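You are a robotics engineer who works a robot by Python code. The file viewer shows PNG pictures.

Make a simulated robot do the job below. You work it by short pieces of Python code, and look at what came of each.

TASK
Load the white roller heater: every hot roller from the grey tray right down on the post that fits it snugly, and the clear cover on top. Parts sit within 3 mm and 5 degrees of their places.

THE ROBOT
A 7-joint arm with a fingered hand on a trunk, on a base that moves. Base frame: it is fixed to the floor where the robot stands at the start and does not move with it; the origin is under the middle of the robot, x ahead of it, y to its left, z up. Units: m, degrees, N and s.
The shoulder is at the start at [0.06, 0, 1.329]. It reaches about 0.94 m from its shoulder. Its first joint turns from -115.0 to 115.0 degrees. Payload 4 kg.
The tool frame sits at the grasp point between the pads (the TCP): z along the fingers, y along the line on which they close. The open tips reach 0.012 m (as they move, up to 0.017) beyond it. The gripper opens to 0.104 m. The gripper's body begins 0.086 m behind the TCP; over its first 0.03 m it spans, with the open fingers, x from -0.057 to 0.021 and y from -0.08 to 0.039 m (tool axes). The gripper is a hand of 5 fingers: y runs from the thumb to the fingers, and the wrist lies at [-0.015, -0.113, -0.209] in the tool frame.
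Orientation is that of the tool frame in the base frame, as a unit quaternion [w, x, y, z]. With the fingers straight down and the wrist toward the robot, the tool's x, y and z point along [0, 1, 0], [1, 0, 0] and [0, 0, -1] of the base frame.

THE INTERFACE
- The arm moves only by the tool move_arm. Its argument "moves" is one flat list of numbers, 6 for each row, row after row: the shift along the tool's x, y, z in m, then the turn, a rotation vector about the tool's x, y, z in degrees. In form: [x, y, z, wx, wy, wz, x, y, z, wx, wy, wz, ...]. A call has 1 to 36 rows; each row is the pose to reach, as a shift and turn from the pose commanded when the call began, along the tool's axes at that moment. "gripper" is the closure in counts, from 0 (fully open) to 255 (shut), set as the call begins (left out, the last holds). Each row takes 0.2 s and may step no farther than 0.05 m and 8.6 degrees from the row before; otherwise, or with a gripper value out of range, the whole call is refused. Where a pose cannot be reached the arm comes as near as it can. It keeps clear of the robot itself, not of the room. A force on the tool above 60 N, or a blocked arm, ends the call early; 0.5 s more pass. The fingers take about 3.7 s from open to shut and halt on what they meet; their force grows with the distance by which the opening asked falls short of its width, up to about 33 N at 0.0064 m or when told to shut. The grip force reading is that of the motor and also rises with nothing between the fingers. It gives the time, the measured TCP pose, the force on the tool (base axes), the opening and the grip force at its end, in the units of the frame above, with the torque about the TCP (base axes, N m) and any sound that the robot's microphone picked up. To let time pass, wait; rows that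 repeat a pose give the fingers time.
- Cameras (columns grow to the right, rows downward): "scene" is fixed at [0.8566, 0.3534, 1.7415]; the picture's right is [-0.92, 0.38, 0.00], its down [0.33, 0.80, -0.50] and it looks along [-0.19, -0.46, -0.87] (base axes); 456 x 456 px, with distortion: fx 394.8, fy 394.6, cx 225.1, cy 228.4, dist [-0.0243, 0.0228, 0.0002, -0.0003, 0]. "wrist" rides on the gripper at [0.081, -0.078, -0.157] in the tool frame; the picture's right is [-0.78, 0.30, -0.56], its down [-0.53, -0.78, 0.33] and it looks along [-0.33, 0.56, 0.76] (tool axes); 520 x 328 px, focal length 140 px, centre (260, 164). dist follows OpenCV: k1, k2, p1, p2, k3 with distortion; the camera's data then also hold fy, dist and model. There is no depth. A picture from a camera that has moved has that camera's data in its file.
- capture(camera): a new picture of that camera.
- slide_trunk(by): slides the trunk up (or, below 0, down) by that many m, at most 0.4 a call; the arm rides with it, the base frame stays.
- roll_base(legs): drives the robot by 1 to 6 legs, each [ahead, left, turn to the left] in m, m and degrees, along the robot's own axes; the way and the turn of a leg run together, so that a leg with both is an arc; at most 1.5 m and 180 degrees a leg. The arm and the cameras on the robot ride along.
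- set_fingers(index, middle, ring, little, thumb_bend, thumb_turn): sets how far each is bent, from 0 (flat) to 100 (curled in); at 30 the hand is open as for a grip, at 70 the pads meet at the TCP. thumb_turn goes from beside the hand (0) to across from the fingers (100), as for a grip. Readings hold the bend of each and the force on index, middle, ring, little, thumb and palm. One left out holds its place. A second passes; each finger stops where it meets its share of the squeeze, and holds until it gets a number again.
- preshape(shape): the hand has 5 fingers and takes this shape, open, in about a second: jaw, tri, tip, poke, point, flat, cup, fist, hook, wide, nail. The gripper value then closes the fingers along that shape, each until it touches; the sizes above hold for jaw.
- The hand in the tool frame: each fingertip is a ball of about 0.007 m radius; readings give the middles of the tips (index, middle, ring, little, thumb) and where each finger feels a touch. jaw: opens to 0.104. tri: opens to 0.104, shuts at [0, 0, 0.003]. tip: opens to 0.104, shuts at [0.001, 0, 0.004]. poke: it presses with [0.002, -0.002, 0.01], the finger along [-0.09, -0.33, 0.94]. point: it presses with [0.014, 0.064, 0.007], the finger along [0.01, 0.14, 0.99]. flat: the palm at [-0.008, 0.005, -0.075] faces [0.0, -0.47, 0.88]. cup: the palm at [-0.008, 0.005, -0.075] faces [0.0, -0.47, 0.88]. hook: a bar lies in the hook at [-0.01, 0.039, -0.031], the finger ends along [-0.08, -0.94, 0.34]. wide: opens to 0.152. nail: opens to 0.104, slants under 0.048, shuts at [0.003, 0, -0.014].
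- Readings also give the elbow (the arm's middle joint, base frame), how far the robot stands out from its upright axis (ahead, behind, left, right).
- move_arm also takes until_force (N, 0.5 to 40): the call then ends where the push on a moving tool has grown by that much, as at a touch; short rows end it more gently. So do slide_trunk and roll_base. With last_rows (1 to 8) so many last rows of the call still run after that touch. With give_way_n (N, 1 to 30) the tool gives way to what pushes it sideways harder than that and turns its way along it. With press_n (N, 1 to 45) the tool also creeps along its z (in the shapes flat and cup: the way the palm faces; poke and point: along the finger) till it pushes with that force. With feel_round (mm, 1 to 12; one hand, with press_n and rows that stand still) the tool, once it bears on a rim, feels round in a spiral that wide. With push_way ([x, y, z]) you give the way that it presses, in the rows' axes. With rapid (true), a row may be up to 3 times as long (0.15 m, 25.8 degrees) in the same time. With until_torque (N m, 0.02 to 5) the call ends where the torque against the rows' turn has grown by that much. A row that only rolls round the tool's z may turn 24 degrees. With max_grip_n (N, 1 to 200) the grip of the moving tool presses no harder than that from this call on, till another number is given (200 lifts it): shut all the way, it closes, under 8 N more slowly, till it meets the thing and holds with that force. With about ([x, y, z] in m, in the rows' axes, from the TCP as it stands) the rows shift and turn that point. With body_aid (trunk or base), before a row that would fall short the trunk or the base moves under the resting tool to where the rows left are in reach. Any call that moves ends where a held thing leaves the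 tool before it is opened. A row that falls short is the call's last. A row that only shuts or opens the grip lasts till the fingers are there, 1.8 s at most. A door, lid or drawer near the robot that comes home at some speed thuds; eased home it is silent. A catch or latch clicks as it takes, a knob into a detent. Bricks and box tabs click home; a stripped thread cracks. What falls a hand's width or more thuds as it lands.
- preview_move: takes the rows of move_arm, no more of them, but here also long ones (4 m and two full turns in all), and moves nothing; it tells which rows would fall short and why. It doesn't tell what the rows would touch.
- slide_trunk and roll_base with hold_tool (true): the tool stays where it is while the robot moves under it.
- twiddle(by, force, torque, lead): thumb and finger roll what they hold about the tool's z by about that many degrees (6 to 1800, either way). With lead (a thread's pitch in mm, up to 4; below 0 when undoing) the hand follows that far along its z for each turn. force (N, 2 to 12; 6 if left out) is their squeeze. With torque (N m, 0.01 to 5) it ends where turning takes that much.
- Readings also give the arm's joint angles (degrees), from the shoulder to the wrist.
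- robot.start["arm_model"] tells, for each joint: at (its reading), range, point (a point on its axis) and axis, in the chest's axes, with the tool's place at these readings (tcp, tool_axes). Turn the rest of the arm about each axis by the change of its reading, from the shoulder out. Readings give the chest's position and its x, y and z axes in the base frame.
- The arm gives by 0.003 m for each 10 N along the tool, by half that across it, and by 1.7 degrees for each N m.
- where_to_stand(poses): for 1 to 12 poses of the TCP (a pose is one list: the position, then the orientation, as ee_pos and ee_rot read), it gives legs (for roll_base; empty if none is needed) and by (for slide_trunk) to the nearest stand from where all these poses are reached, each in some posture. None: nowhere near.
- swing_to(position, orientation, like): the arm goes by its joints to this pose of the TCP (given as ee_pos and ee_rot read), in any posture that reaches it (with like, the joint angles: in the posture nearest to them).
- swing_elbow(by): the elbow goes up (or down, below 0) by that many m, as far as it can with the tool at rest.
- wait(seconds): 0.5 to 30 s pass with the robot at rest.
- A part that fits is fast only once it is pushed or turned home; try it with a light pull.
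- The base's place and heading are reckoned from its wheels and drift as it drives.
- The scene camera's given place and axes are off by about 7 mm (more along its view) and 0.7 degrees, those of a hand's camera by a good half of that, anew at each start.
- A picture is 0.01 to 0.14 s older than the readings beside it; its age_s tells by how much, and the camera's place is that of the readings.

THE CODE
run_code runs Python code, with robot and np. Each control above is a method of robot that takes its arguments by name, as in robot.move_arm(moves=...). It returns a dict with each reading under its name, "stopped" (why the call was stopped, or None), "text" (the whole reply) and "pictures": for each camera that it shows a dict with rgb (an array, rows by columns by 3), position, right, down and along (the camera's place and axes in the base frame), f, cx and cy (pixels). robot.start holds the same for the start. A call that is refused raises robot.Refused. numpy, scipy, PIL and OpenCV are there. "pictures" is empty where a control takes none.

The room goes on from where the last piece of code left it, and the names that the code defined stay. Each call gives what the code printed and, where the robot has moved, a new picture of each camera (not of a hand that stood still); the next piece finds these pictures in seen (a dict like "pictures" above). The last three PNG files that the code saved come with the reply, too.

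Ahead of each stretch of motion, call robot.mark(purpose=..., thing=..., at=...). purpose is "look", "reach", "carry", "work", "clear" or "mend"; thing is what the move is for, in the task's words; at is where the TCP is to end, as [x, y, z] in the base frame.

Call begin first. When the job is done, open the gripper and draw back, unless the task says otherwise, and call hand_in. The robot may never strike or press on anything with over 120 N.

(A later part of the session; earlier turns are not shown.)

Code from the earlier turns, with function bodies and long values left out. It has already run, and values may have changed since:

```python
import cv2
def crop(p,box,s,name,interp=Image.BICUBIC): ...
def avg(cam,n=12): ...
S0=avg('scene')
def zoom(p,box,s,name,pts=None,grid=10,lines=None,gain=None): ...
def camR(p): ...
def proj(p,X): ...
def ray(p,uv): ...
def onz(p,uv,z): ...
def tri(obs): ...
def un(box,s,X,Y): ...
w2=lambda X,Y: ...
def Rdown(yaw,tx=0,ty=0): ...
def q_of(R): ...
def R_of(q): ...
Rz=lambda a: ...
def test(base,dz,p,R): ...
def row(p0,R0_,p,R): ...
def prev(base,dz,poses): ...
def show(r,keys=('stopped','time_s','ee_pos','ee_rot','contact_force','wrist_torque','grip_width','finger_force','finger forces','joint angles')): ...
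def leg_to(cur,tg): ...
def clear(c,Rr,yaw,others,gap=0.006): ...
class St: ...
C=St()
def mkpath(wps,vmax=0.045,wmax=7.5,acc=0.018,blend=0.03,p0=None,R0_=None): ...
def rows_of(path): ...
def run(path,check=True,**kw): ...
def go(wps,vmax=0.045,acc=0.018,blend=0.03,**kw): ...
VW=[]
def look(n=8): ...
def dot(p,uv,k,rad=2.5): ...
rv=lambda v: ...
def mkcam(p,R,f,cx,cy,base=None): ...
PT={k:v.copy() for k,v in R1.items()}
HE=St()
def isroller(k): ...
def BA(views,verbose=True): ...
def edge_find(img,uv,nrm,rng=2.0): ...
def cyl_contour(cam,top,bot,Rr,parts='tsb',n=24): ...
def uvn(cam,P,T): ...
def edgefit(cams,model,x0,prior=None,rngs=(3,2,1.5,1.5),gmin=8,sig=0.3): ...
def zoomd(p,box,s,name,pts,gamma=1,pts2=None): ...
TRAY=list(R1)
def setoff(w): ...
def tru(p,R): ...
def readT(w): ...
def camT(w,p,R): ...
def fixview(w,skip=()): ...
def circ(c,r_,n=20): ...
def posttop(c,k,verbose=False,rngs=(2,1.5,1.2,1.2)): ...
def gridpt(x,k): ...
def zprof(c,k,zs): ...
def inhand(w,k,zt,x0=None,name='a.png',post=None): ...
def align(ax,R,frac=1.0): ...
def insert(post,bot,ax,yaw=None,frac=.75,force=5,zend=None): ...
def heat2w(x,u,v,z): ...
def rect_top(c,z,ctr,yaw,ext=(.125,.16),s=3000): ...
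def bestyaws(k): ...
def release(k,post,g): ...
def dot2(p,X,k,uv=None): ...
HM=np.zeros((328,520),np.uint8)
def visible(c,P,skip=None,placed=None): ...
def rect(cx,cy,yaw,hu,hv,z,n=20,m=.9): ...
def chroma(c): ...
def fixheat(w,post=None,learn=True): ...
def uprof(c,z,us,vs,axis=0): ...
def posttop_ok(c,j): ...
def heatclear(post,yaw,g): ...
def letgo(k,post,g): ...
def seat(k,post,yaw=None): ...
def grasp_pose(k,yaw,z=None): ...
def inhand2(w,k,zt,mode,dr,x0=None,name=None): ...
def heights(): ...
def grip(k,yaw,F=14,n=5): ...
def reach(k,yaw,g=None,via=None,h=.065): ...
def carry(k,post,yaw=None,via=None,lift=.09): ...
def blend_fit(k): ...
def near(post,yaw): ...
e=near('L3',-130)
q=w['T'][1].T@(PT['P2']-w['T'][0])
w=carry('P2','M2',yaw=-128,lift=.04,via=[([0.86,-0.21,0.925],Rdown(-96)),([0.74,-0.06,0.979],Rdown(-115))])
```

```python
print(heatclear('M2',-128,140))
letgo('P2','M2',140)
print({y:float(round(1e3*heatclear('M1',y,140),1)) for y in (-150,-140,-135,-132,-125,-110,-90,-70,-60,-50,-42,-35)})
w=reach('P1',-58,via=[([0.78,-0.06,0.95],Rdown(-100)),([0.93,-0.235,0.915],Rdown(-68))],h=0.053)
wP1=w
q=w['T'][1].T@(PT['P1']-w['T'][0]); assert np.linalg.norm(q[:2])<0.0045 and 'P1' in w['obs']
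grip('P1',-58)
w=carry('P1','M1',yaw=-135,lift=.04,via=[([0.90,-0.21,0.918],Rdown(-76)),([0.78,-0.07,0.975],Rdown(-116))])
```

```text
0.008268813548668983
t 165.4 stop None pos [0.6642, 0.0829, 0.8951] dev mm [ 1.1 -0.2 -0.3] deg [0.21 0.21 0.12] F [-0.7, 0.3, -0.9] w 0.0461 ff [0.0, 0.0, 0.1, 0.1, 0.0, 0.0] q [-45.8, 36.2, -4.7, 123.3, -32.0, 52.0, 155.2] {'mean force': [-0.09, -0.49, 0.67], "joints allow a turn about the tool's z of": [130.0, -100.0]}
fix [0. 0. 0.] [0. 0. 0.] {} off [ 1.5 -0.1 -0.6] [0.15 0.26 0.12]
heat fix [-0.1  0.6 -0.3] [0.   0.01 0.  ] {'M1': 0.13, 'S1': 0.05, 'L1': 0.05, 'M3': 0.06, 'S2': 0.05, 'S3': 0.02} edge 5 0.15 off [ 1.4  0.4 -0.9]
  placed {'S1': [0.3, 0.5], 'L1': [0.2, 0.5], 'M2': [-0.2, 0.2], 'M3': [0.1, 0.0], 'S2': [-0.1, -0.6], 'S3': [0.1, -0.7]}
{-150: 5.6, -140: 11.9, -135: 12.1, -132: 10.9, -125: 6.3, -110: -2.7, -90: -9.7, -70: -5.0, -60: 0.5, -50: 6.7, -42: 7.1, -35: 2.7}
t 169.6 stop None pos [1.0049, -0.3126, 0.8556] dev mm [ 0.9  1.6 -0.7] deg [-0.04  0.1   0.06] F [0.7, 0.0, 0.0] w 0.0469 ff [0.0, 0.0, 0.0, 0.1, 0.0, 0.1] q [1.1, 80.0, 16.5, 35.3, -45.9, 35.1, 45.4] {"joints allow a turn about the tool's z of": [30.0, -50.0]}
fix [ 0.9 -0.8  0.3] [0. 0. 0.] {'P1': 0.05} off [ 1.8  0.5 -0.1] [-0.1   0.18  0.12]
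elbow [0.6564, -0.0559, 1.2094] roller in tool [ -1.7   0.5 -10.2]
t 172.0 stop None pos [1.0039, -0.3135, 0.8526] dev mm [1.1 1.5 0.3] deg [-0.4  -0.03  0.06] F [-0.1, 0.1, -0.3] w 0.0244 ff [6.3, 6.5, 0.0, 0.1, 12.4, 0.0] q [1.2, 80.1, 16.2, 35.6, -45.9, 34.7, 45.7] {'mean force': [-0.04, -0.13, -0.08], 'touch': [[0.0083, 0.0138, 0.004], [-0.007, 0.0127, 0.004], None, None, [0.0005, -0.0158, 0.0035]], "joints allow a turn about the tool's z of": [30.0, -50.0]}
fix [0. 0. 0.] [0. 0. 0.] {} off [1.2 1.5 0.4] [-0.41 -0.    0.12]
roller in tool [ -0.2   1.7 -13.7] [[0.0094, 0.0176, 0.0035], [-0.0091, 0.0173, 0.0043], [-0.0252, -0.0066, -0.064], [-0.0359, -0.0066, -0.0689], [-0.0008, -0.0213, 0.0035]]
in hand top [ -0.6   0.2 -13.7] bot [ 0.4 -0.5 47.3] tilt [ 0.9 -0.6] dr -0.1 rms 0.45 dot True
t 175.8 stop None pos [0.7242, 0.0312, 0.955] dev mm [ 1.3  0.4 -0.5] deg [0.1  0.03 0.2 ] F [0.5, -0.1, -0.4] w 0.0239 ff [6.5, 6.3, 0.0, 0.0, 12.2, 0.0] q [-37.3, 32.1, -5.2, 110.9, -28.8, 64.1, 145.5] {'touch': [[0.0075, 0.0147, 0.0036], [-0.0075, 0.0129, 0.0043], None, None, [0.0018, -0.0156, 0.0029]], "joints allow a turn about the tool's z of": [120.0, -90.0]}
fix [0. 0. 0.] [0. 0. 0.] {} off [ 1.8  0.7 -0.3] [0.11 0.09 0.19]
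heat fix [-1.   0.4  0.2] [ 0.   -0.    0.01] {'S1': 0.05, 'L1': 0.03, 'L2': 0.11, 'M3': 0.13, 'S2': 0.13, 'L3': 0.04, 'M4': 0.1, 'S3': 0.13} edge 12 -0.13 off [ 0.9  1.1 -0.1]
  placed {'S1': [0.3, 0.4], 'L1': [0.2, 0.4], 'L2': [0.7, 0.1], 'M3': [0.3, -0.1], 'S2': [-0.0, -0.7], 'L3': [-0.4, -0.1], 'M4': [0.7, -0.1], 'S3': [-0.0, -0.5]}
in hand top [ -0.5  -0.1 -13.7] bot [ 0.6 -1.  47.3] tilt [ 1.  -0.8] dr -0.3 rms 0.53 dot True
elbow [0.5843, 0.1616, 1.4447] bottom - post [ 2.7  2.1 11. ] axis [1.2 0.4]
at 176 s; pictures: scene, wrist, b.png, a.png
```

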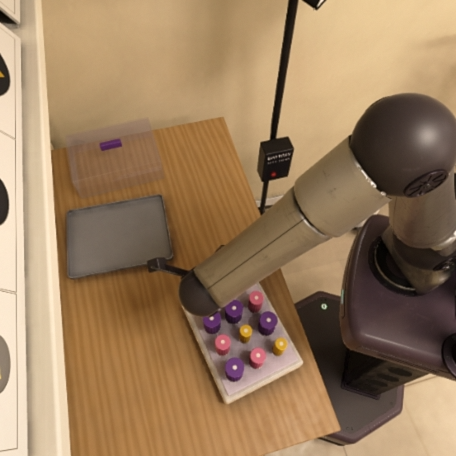

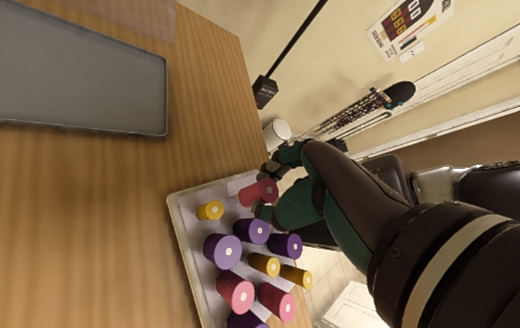

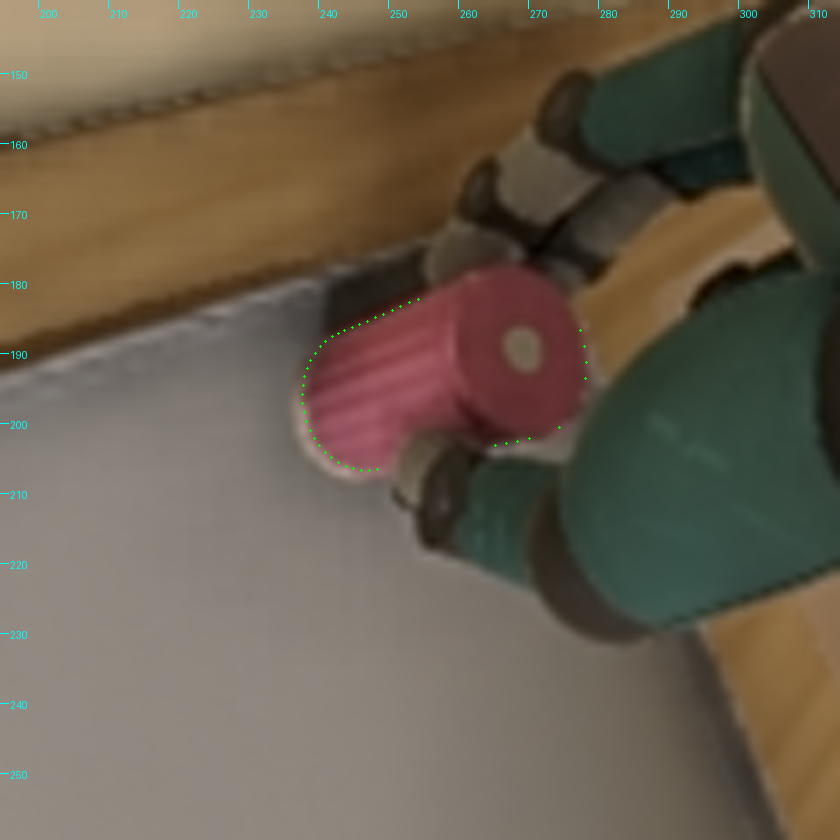

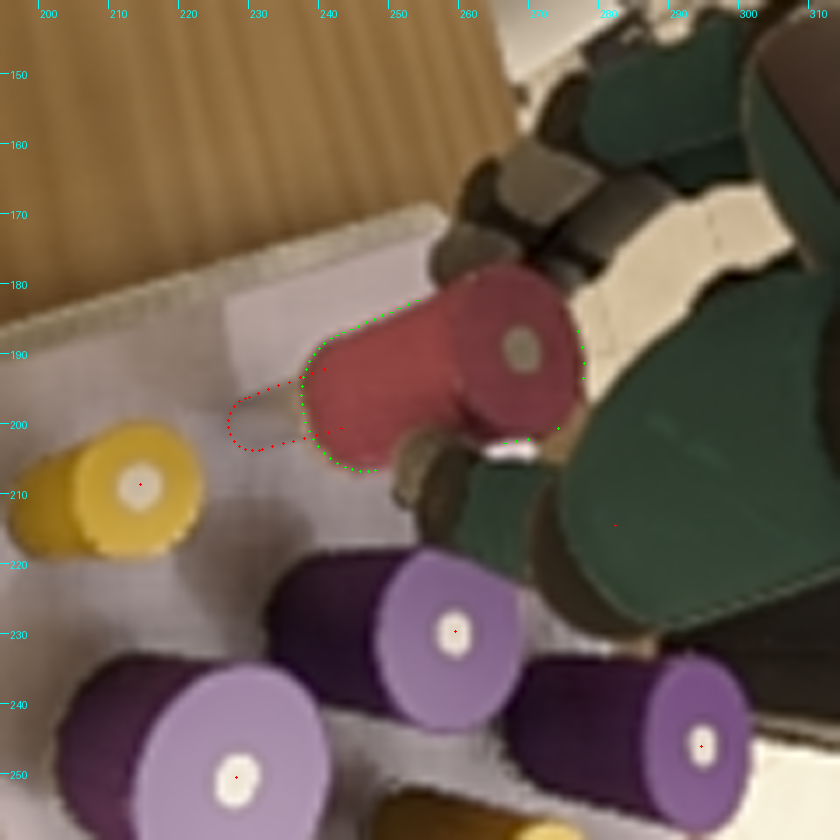

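```python
blend_fit('P1')
zb=seat('P1','M1',yaw=-135)
for i,v in enumerate(VW):
    if v['r']['ee_pos'][1]<-0.1: print(i,v['r']['ee_pos'],round(float(np.degrees(np.arctan2(*R_of(v['r']['ee_rot'])[1::-1,1])))),len(v.get('obs',{})))
zoom(VW[9],(10,0,310,150),4,'b.png',gain=2); zoom(VW[14],(140,0,340,160),6,'c.png',gain=2)
```

```text
g top [ -0.5  -0.1 -13.7] bot [ 0.8 -1.1 47.3] tilt [ 1.2 -0.9] rms 0.53
g top [ -0.7   0.2 -13.7] bot [ 0.9 -0.9 47.3] tilt [ 1.5 -1. ] rms 0.57
use [ 0.8551 -1.1165 47.3169] [ 1.2882 -0.9411]
t 179.7 stop None pos [0.7217, 0.0304, 0.8965] dev mm [0.7 1.4 1.6] deg [ 0.11 -0.05 -0.18] F [-1.1, -0.5, 0.4] w 0.0239 ff [6.5, 7.1, 0.1, 0.0, 12.2, 0.0] q [-36.9, 41.2, -4.9, 110.0, -30.3, 58.0, 150.0] {'touch': [[0.0075, 0.0145, 0.0038], [-0.0065, 0.0129, 0.0039], None, None, [0.0024, -0.0171, 0.0027]], "joints allow a turn about the tool's z of": [120.0, -70.0]}
bottom z 0.8492
fix [0. 0. 0.] [0. 0. 0.] {} off [1.3 1.2 1.6] [ 0.15 -0.04 -0.15]
heat fix [-0.2 -0.1 -0.1] [-0.   -0.   -0.01] {'L1': 0.06, 'S2': 0.01, 'L3': 0.06, 'S3': 0.1} edge 12 0.0 off [1.  1.2 1.5]
  placed {'L1': [0.3, 0.5], 'S2': [-0.1, -0.6], 'L3': [-0.3, -0.1], 'S3': [-0.2, -0.5]}
dot on seated plane [ 0.3 -0. ]
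bottom z 0.849
0 [0.3742, -0.1301, 0.9689] -41 0
2 [0.7396, -0.1249, 0.9604] -85 11
3 [0.827, -0.1649, 0.9017] -132 11
4 [0.8338, -0.159, 0.8529] -132 10
5 [0.8315, -0.1603, 0.8527] -132 9
9 [0.8076, -0.2832, 0.8548] -132 6
10 [0.8061, -0.2808, 0.8505] -132 5
14 [0.85, -0.3092, 0.8546] -118 6
15 [0.8499, -0.3082, 0.8526] -118 5
19 [0.8967, -0.3193, 0.8554] -92 7
20 [0.8965, -0.3188, 0.8522] -92 6
24 [0.8505, -0.2168, 0.8567] -80 7
25 [0.8494, -0.2156, 0.8531] -80 6
29 [0.882, -0.1672, 0.8562] -128 6
30 [0.8812, -0.1687, 0.8521] -128 5
34 [0.9365, -0.2002, 0.8544] -32 2
35 [0.9353, -0.202, 0.8514] -32 1
39 [1.0156, -0.2123, 0.8569] -58 1
40 [1.0149, -0.2131, 0.8522] -58 0
44 [0.9374, -0.2627, 0.8556] -42 2
45 [0.9369, -0.2628, 0.8527] -42 2
50 [0.9473, -0.3301, 0.8559] -82 2
51 [0.9446, -0.3281, 0.8517] -82 1
55 [1.0049, -0.3126, 0.8556] -58 1
56 [1.0039, -0.3135, 0.8526] -58 0
at 180 s; pictures: scene, wrist, a.png, b.png, c.png
```

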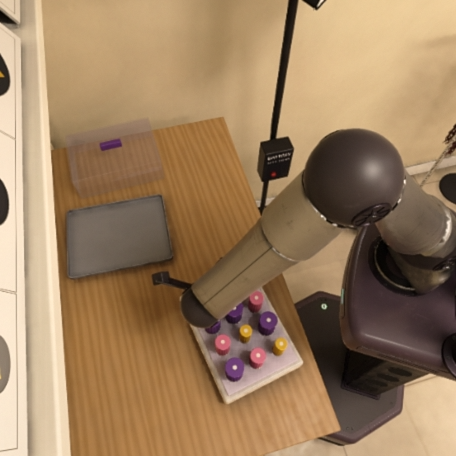

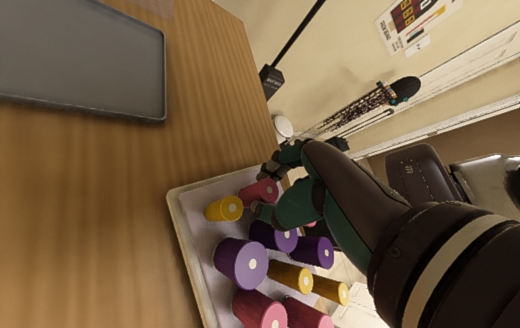

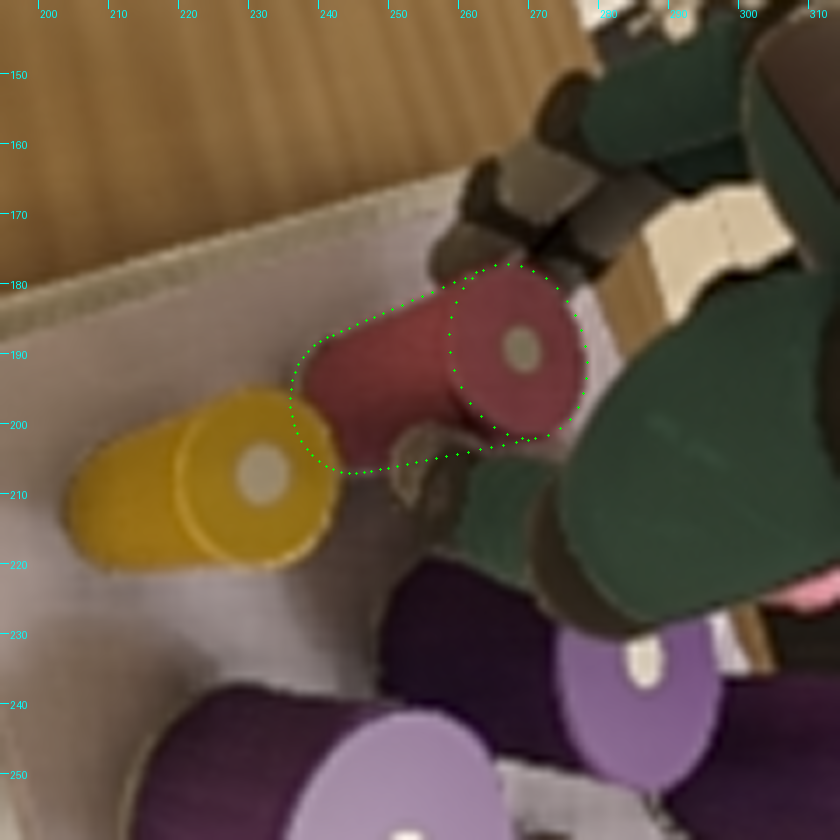

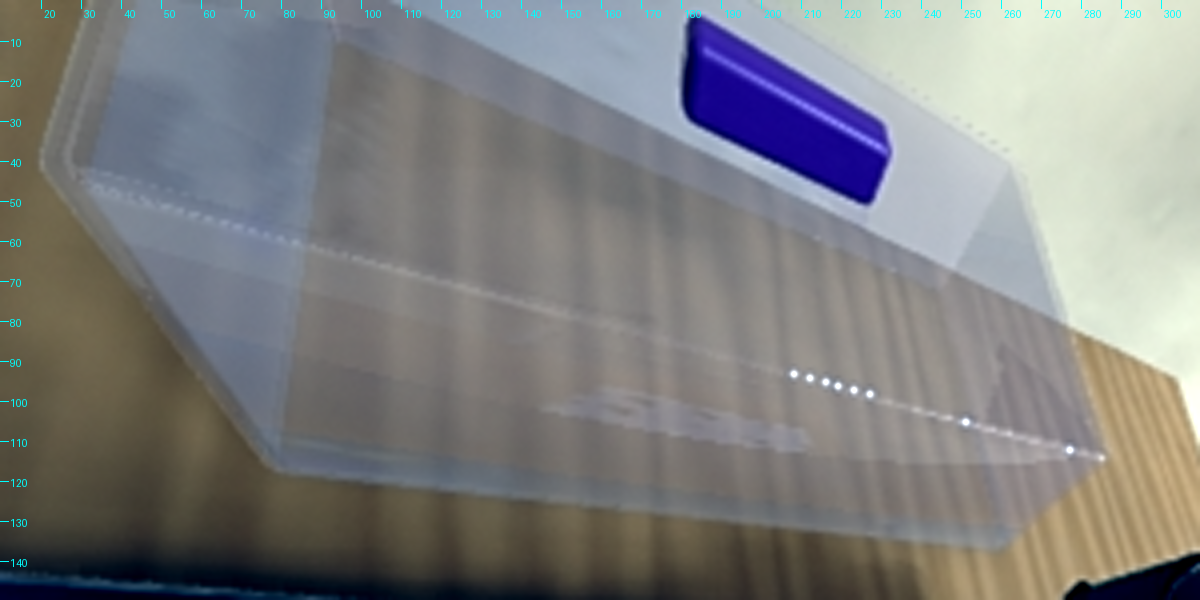

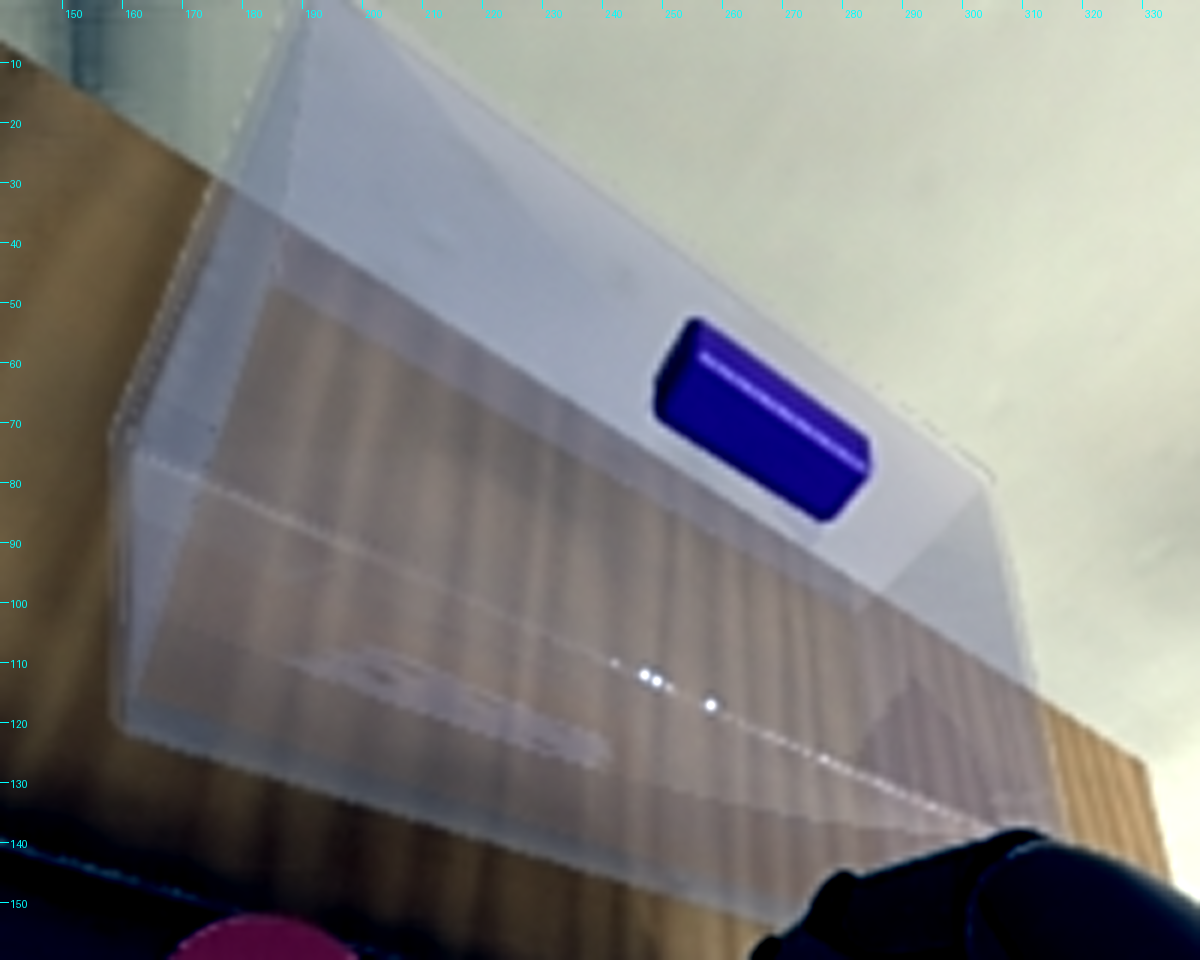

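```python
import itertools
def box_sil(cam,ctr,R,half,n=14,m=.88,allv=False,rr=0):
    o=R.T@(cam['position']-ctr); P=[];T=[];S=[]
    for ax in range(3):
        a,b=[i for i in range(3) if i!=ax]
        for sa,sb_ in itertools.product((1,-1),(1,-1)):
            va=sa*o[a]>half[a]; vb=sb_*o[b]>half[b]
            for t in np.linspace(-m,m,n):
                q=np.zeros(3); q[ax]=t*half[ax]; q[a]=sa*(half[a]-rr); q[b]=sb_*(half[b]-rr); P.append(q); T.append(np.eye(3)[ax]); S.append(True if allv else va!=vb)
    return np.array(P)@R.T+ctr,np.array(T)@R.T,np.array(S)
def notHand(c,P):
    uv=proj(c,P); ok=(P-c['position'])@c['along']>0.02
    if 'dist' in c: return ok
    ui=np.clip(np.nan_to_num(uv).round(),0,[519,327]).astype(int); return ok&(HM[ui[:,1],ui[:,0]]==0)
cs=[dict(VW[i]['cam']) for i in (2,3,4,9,14,19,24,29)]+[dict(HE.sc,f32=S0['f32'])]
def cmodel(c,x):
    P,T,S=box_sil(c,np.array([x[0],x[1],(x[5]+x[6])/2]),Rz(x[2]*1e3),[x[3],x[4],(x[6]-x[5])/2]); return P,T,S&notHand(c,P)
a=tri([(VW[9]['cam'],un((10,0),4,275,472)),(VW[14]['cam'],un((140,0),6,113,730)),(HE.sc,un((55,105),8,205,748))])[0]
b=tri([(VW[9]['cam'],un((10,0),4,1005,550)),(VW[2]['cam'],un((85,35),5,922,482)),(HE.sc,un((55,105),8,877,586))])[0]; print(a,b)
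ya=np.degrees(np.arctan2(*(a-b)[1::-1])); c0=(a+b)/2+Rz(ya)@[0,-.089,0]
x,ob,s=edgefit(cs,cmodel,[c0[0],c0[1],ya*1e-3,.124,.089,.80,.878],rngs=(5,4,3,2,1.5),gmin=4); print('cover',x*1e3,np.sqrt(np.mean(s.fun**2))); CV=x
def hmodel(c,x):
    P,T,S=box_sil(c,np.array([x[0],x[1],(x[5]+x[6])/2]),Rz(x[2]*1e3),[x[3],x[4],(x[6]-x[5])/2],n=8,m=.7,rr=.0006); return P,T,S&notHand(c,P)
x,ob,s=edgefit(cs,hmodel,[CV[0],CV[1],CV[2],.03,.008,CV[6],CV[6]+.02],rngs=(5,4,3,2,1.5),gmin=20); print('handle',x*1e3,np.sqrt(np.mean(s.fun**2))); HD=x
for c,box,sc_,nm in ((cs[3],(10,0,310,150),4,'a.png'),(cs[0],(190,20,320,150),7,'b.png'),(cs[5],(180,20,380,180),5,'c.png')):
    P,T,m=cmodel(c,CV); P2,T2,m2=hmodel(c,HD); zoomd(c,box,sc_,nm,proj(c,P[m]),.8,proj(c,P2[m2]))
```

```text
[ 0.9768 -0.4185  0.7993] [ 0.7333 -0.3897  0.8112]
cover [ 845.4272 -491.0863   -6.0138  123.9932   84.7124  796.789   880.9882] 0.5624811475635025
handle [ 844.7929 -493.3648   -5.0768   29.2743    7.7888  883.1679  903.3541] 0.3955504236688977
at 180 s; pictures: a.png, b.png, c.png
```

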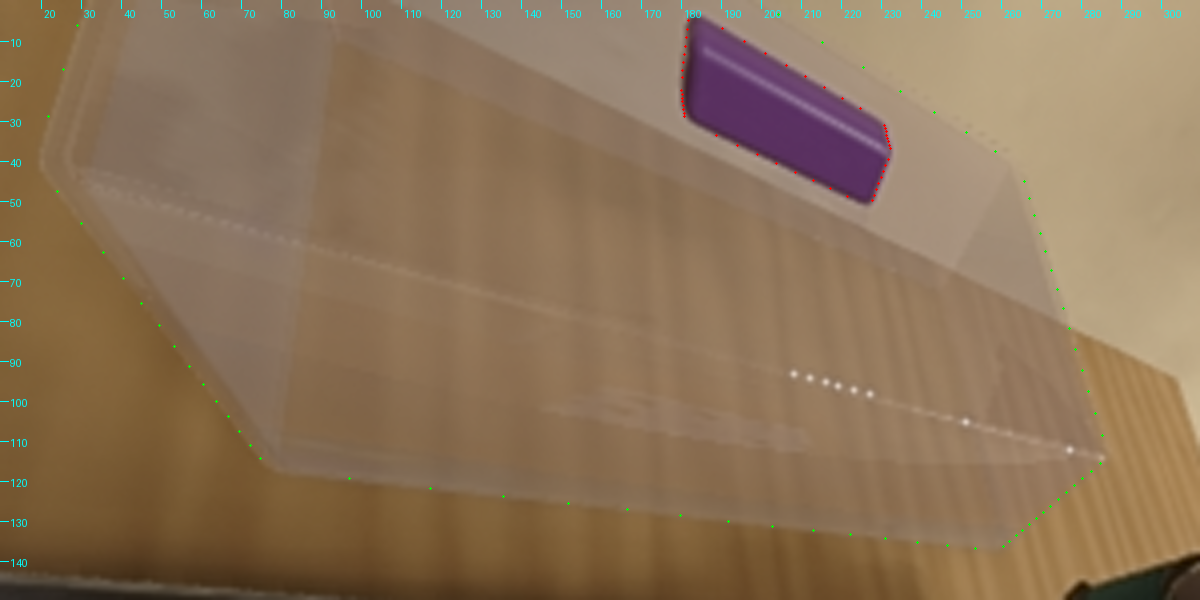

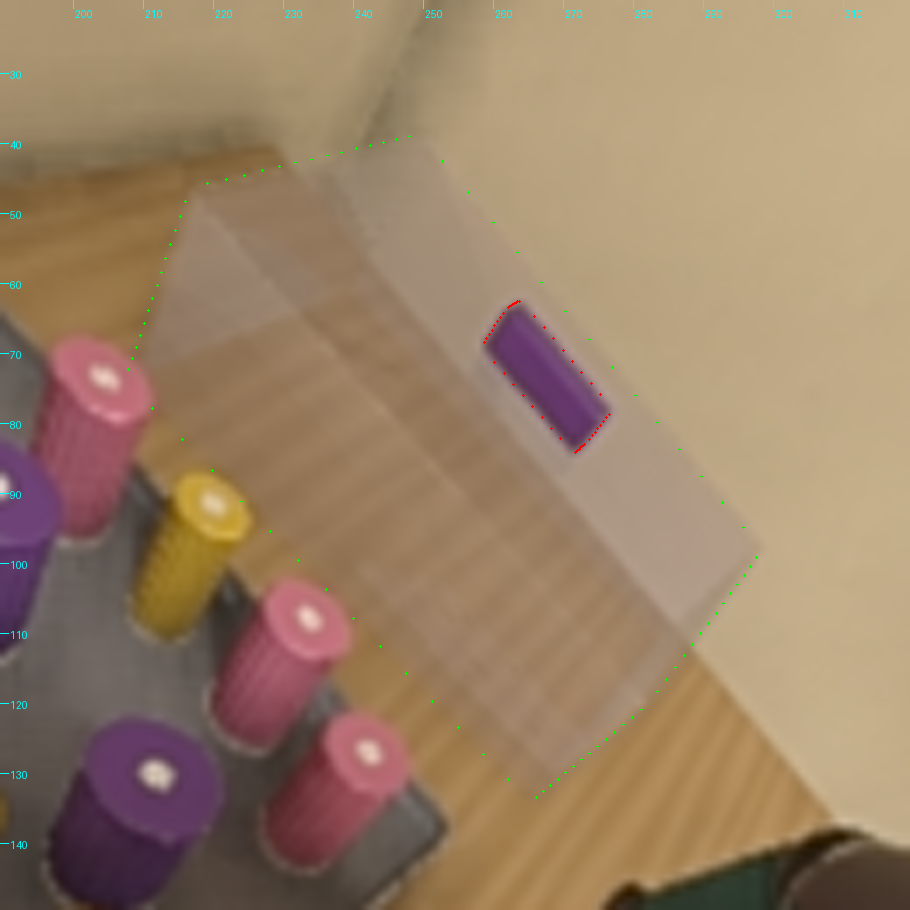

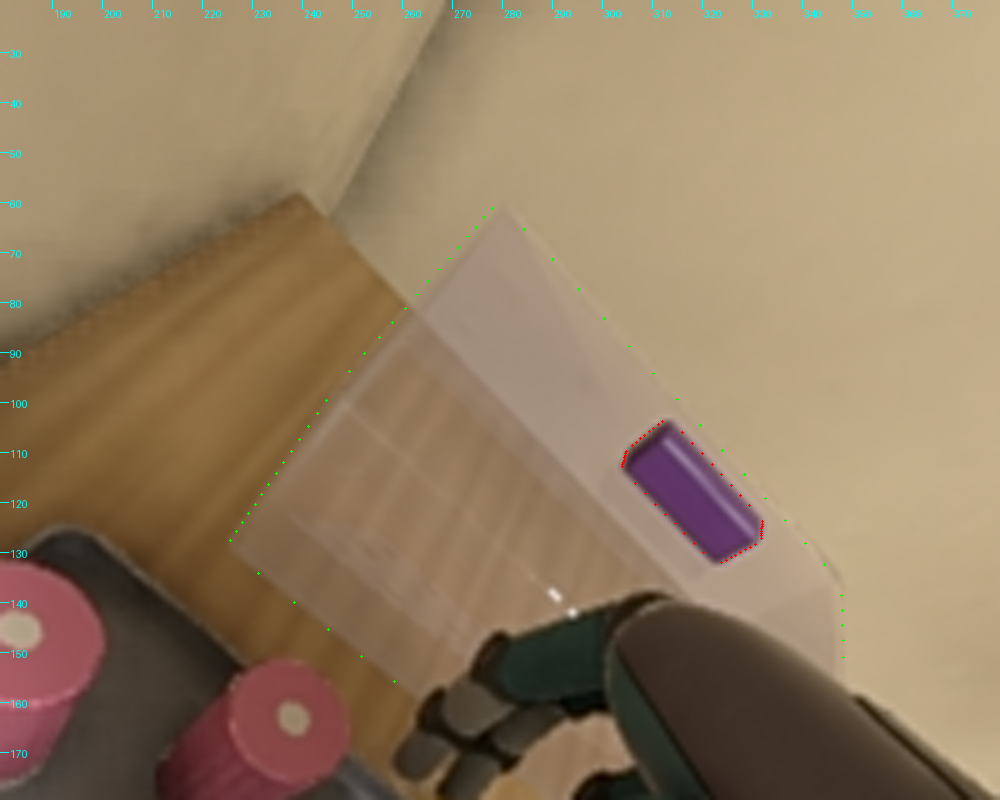

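```python
def blue(c):
    a=c['f32']; return dict(c,f32=(2.5*(a[...,2]-.55*a[...,1]))[...,None])
def covermodel(c,ctr,R,G,n=14):
    # ctr: middle of the bottom rim; G: hu,hv,H,hh
    P,T,S=box_sil(c,ctr+R@[0,0,G[2]/2],R,[G[0],G[1],G[2]/2],n=n,rr=.0002)
    P2,T2,S2=box_sil(c,ctr+R@[0,0,G[2]+G[3]/2],R,[G[4],G[5],G[3]/2],n=6,m=.7,rr=.0008)
    P=np.r_[P,P2]; return P,np.r_[T,T2],np.r_[S,S2]&notHand(c,P)
def jm(c,x): return covermodel(c,x[:3],Rz(x[3]*1e3),x[4:])
for tr in (blue,dict):
    x,ob,s=edgefit([tr(c) for c in cs],jm,[.845,-.493,.801,-.0057,.1245,.089,.082,.02,.03,.008],prior=lambda x:np.tile([(x[2]-.801)/.001],8),rngs=(2.5,2,1.5,1.5),gmin=5); print('cover',x*1e3,np.sqrt(np.mean(s.fun**2)))
    if tr is blue: CJ=x
print('side wall',[onz(VW[0]['cam'] if 'cam' in VW[0] else camT(VW[0],*readT(VW[0])),w2(*XY),0) for XY in [(503,450),(511,530)]])
sh=np.array(C.last['chest position'])+0.06*np.array(C.last['chest axes'][0]); print(sh)
for tx,ty in [(0,0),(-5,0),(-8,0),(-10,0),(0,-10),(0,10),(-5,10)]:
    R=Rdown(-95.7,tx,ty); p=np.array([.845,-.493,.897]); print(tx,ty,np.linalg.norm(p+R@[-0.015,-0.113,-0.209]-sh).round(4),robot.preview_move(moves=rows_of([(C.p+[0,0,.06],C.R),([.80,-.25,.955],Rdown(-110)),(p+[0,0,.04],R),(p,R)]))['text'].split('\n')[0])
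```

```text
cover [ 845.5772 -493.7342  799.6072   -5.6643  123.3731   88.7182   84.0654   17.7182   28.7732    4.7303] 0.8611987930485204
cover [ 845.0028 -493.0839  799.4744   -6.0395  123.4806   88.5783   83.2704   21.0709   29.4501    7.5249] 0.6518203691274178
side wall [array([ 0.1518, -0.6377,  0.    ]), array([-0.1339, -0.5842,  0.    ])]
[0.4    0.1727 1.1473]
0 0 0.7077 would fall short: row 3, 4 (row 3: joint 4 at its end (1 is at the shoulder); short by 0.007 m and 0.0 degrees; no clear posture reaches the last pose from here; it does with the base 0.1 m ahead and 0.0 to the left; it does with the tool turned by [-3.0, -30.0, 0.0] degrees about the base axes; with body_aid the robot looks for a place from which the rows are in reach)
-5 0 0.6959 every row is in reach
-8 0 0.6893 every row is in reach
-10 0 0.6852 every row is in reach
0 -10 0.7337 would fall short: row 3, 4 (row 3: joint 4 at its end (1 is at the shoulder); short by 0.036 m and 3.0 degrees; no clear posture reaches the last pose from here; it does with the base 0.1 m ahead and 0.0 to the left; it does with the tool turned by [-23.0, -19.0, 4.0] degrees about the base axes; with body_aid the robot looks for a place from which the rows are in reach)
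0 10 0.6834 every row is in reach
-5 10 0.672 every row is in reach
at 180 s; pictures: scene, wrist
```

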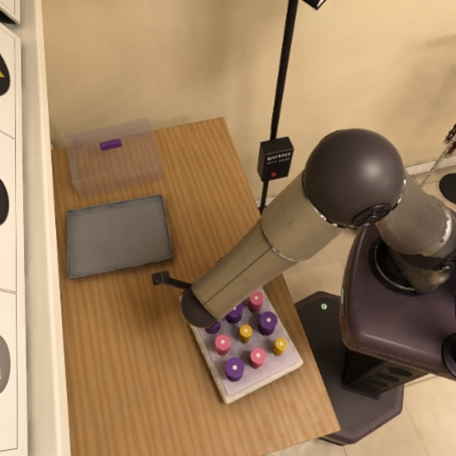

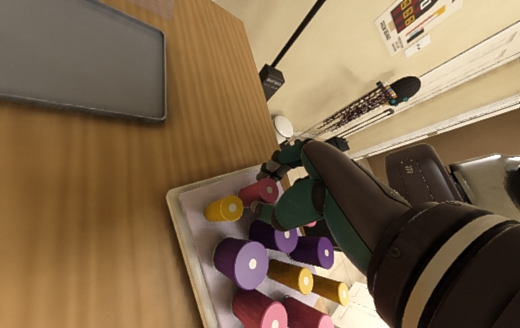

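```python
letgo('P1','M1',142)
CC=np.array([.8452,-.4934,.8005]); CY=-5.8; CG=np.array([.1238,.0888,.0825,.020,.030,.008])
RG=Rdown(CY-90,0,10); PG=np.r_[CC[:2],.8945]-RG@[0,0,.0035]
robot.mark(purpose='reach',thing='clear cover',at=[float(v) for v in PG])
C.dp=np.array([.0015,0,-.0008]); p=C.p.copy()
go([(np.r_[p[:2],.955],C.R),([.78,-.22,.955],Rdown(-113,0,6)),tru(PG+[0,0,.055],RG),tru(PG+[0,0,.026],RG)],blend=.022,acc=.013,gripper=150)
w=look(); fixview(w); print(C.last['elbow']); c=w['cam']
S=heights()
P,T,m=covermodel(c,CC,Rz(CY),CG); zoomd(c,(130,60,390,328),4,'a.png',proj(c,P[m]),.8)
zoomd(S,(170,260,310,410),6,'b.png',None)
```

```text
t 181.8 stop None pos [0.7222, 0.0303, 0.8966] dev mm [1.2 1.3 0.7] deg [ 0.11 -0.05 -0.18] F [-0.3, 0.2, -0.5] w 0.0464 ff [0.1, 0.1, 0.1, 0.0, 0.0, 0.0] q [-36.9, 41.2, -4.9, 109.9, -30.3, 57.9, 149.9] {'mean force': [0.0, 0.18, -0.06], "joints allow a turn about the tool's z of": [120.0, -70.0]}
fix [0. 0. 0.] [0. 0. 0.] {} off [1.7 1.1 0.7] [ 0.16 -0.05 -0.13]
heat fix [-0.3 -0.   0. ] [-0. -0. -0.] {'L1': 0.04, 'S2': 0.03, 'L3': 0.04, 'S3': 0.08} edge 13 -0.02 off [1.5 1.1 0.7]
  placed {'M1': [0.1, -0.5], 'L1': [0.2, 0.5], 'S2': [-0.1, -0.6], 'L3': [-0.2, -0.1], 'S3': [-0.1, -0.6]}
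t 186.8 stop None pos [0.8465, -0.4904, 0.9249] dev mm [3.4 2.9 0.2] deg [-0.02  0.3   0.01] F [0.5, -1.0, 0.0] w 0.0421 ff [0.0, 0.1, 0.0, 0.1, 0.0, 0.0] q [14.5, 77.7, 8.0, 28.1, -36.1, 44.2, 62.7] {"joints allow a turn about the tool's z of": [10.0, -70.0]}
fix [0. 0. 0.] [0. 0. 0.] {} off [ 3.1  3.1 -0. ] [0.02 0.33 0.03]
[0.5925, -0.1071, 1.2226]
S1 28 [ 0.3  0.4 -0.1] 0.21
M1 2 [-0.  -0.5 -0.1] 0.02
L1 16 [ 0.2  0.4 -0.1] 0.18
L2 8 [ 0.5  0.2 -0.2] 0.11
M2 2 [-0.2  0.3 -0.1] 0.06
M3 21 [ 0.1 -0.   0. ] 0.17
S2 14 [-0.2 -0.5 -0.1] 0.1
L3 6 [-0.5  0.  -0.2] 0.07
L4 7 [ 0.1  0.5 -0.1] 0.18
M4 17 [ 0.6 -0.1 -0. ] 0.12
S3 16 [-0.  -0.6 -0.1] 0.13
at 187 s; pictures: scene, wrist, a.png, b.png
```

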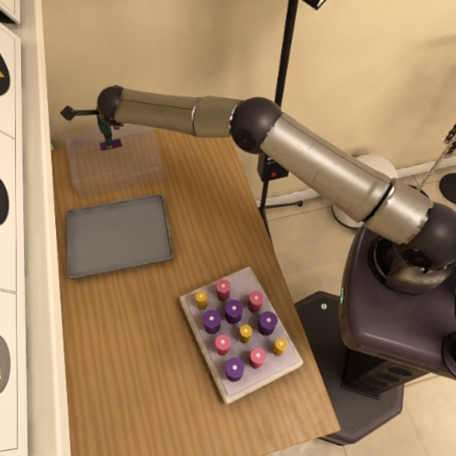

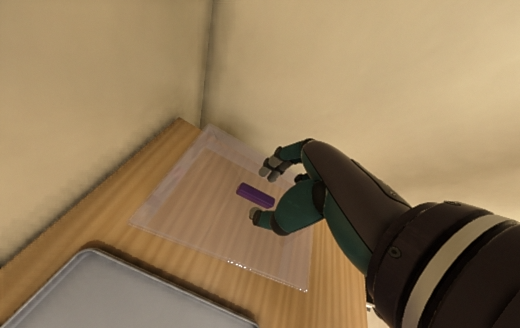

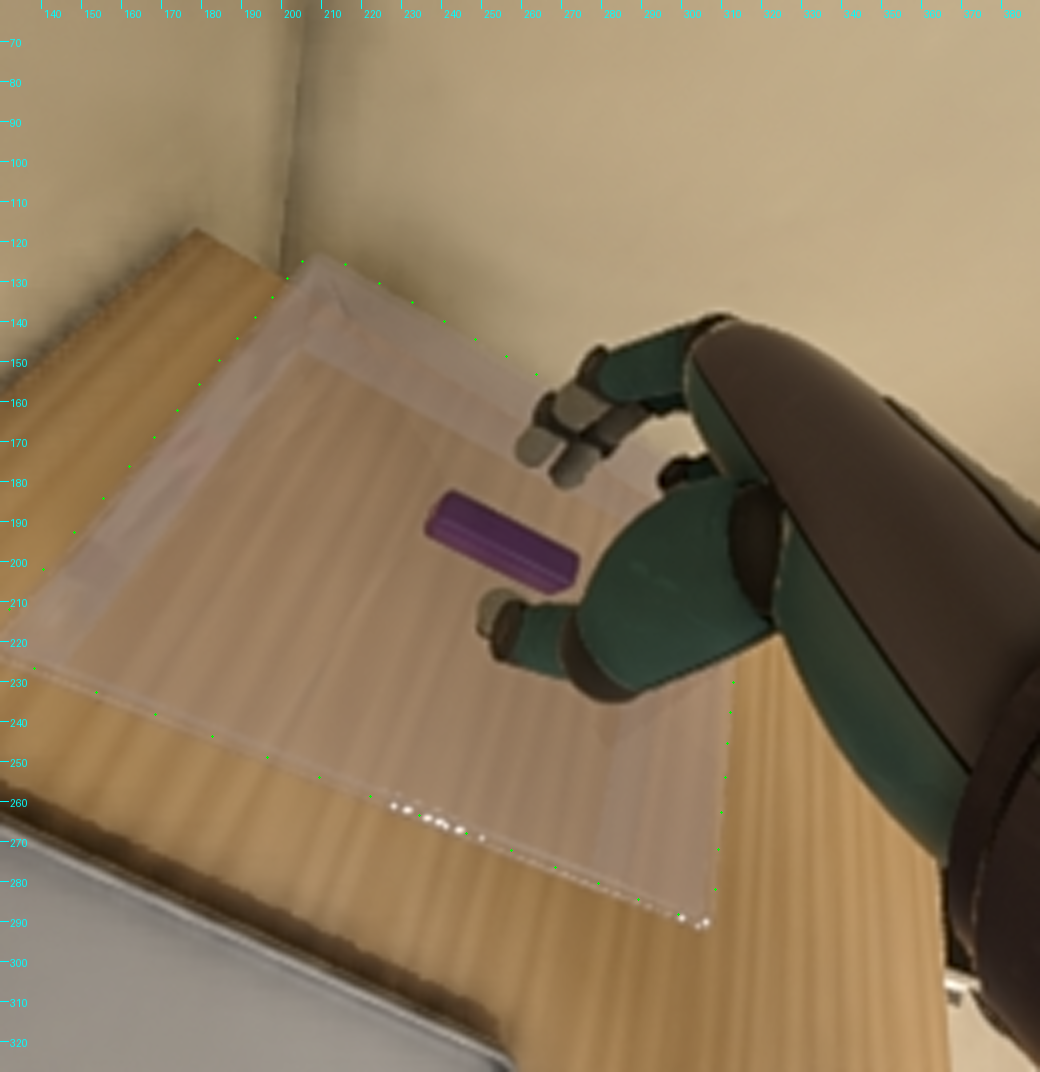

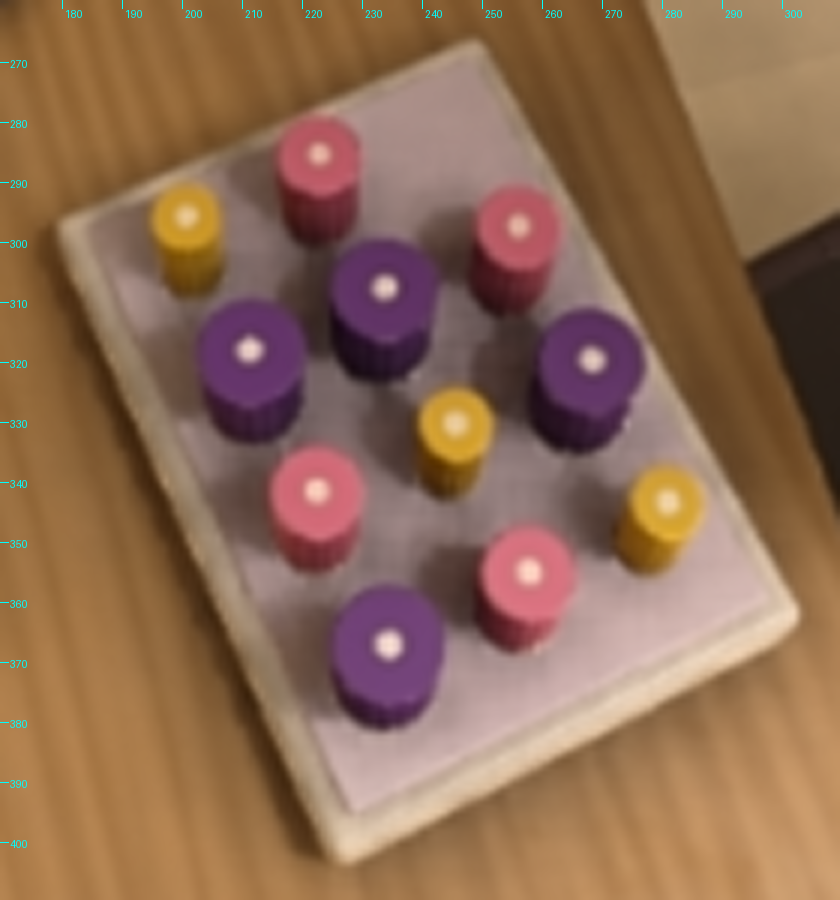

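```python
HM0=HM.copy()
HM[:]=0
cv2.fillPoly(HM,[np.array([(255,172),(260,158),(275,144),(305,135),(332,141),(410,200),(460,196),(520,215),(520,328),(365,328),(362,280),(321,222),(285,238),(268,231),(250,225),(247,212),(252,205),(262,209),(273,208),(278,190),(272,185),(256,183)],np.int32)],1)
wc=w; p0,Rr0=readT(w)
def jm2(c,x):
    P,T,m=covermodel(c,x[:3]-(x[10:13] if c.get('new') else 0),Rz(x[3]*1e3),x[4:10])
    nb=14*12; m=m.copy()
    if c['f32'].shape[2]==1: m[nb:]=False
    else: m[:nb]=False
    return P,T,m*(2 if c.get('new') else 1)
al=cs+[dict(w['cam'],new=True)]
x,ob,s=edgefit([blue(c) for c in al]+al,jm2,[*CC,CY*1e-3,*CG,0,0,0],prior=lambda x:np.r_[np.tile([(x[2]-.801)/.001],8),np.tile(x[10:13]/.001,10)],rngs=(2.5,2,1.5,1.5),gmin=5); print('cover',x*1e3,np.sqrt(np.mean(s.fun**2)))
CC=x[:3].copy(); CY=x[3]*1e3; CG=x[4:10].copy()
w['T']=(p0+x[10:13],Rr0); setoff(w); print(C.dp)
ZH=CC[2]+CG[2]; print('lid top',ZH,'handle top',ZH+CG[3])
```

```text
cover [ 845.1155 -492.8193  800.7444   -5.8727  123.1618   88.9433   82.3938   20.7662   29.4033    7.6928    0.6964   -0.7081   -0.049 ] 0.4411976386213127
[ 0.0038  0.0024 -0.0001]
lid top 0.883138243042967 handle top 0.9039044282646206
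at 187 s; pictures: none, as the robot has not moved
```

```python
RG=Rdown(CY-90,0,10); PG=np.r_[CC[:2],.8948]-RG@[0,-.0005,.0035]
C.dp=.8*C.dp+.2*np.array([.0018,.001,-.0008])
go([tru(PG,RG)],vmax=.012,acc=.008,until_force=6)
def fitcover(w,ctr,R,sp=.002,sr=.02,rngs=(3,2,1.5,1.5),cam=None,extra=()):
    c=w['cam'] if cam is None else cam
    def md(c,x):
        P,T,m=covermodel(c,ctr+x[:3]+(R-rv(x[3:])@R)@[0,0,.093],rv(x[3:])@R,CG); nb=14*12; m=m.copy()
        if c['f32'].shape[2]==1: m[nb:]=False
        else: m[:nb]=False
        return P,T,m
    al=[c]+list(extra)
    x,ob,s=edgefit([blue(c) for c in al]+al,md,np.zeros(6),prior=lambda x:np.tile(np.r_[x[:3]/sp,x[3:]/sr]/3,9),rngs=rngs,gmin=5)
    print('cover fit',(x[:3]*1e3).round(1),np.degrees(x[3:]).round(2),np.sqrt(np.mean(s.fun**2)).round(2))
    return ctr+x[:3]+(R-rv(x[3:])@R)@[0,0,.093],rv(x[3:])@R
w=look(); fixview(w); cc,Rc_=fitcover(w,CC,Rz(CY),.001,.002)
p,R=w['T']; print('handle middle in tool',R.T@(cc+[0,0,CG[2]+.0104]-p)*1e3,'tips z',(p+np.array(C.last['fingertips'])@R.T)[:,2]-(cc[2]+CG[2]))
P,T,m=covermodel(w['cam'],cc,Rc_,CG); zoomd(w,(130,60,390,328),4,'a.png',proj(w['cam'],P[m]),.8)
```

```text
t 188.4 stop None pos [0.8437, -0.4942, 0.8993] dev mm [2.6 1.2 0.8] deg [-0.19  0.12  0.25] F [0.6, -0.3, 0.3] w 0.0421 ff [0.0, 0.0, 0.0, 0.0, 0.1, 0.0] q [14.7, 80.5, 7.5, 26.8, -36.0, 42.1, 63.3] {"joints allow a turn about the tool's z of": [10.0, -70.0]}
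fix [0. 0. 0.] [0. 0. 0.] {} off [ 2.9  0.8 -0. ] [-0.16  0.23  0.27]
cover fit [-0.5  0.1  0.4] [-0.01 -0.03 -0.  ] 0.3
handle middle in tool [-0.3285 -1.9728  4.5933] tips z [0.0125 0.0099 0.0646 0.0696 0.0119]
at 188 s; pictures: scene, wrist, a.png
```

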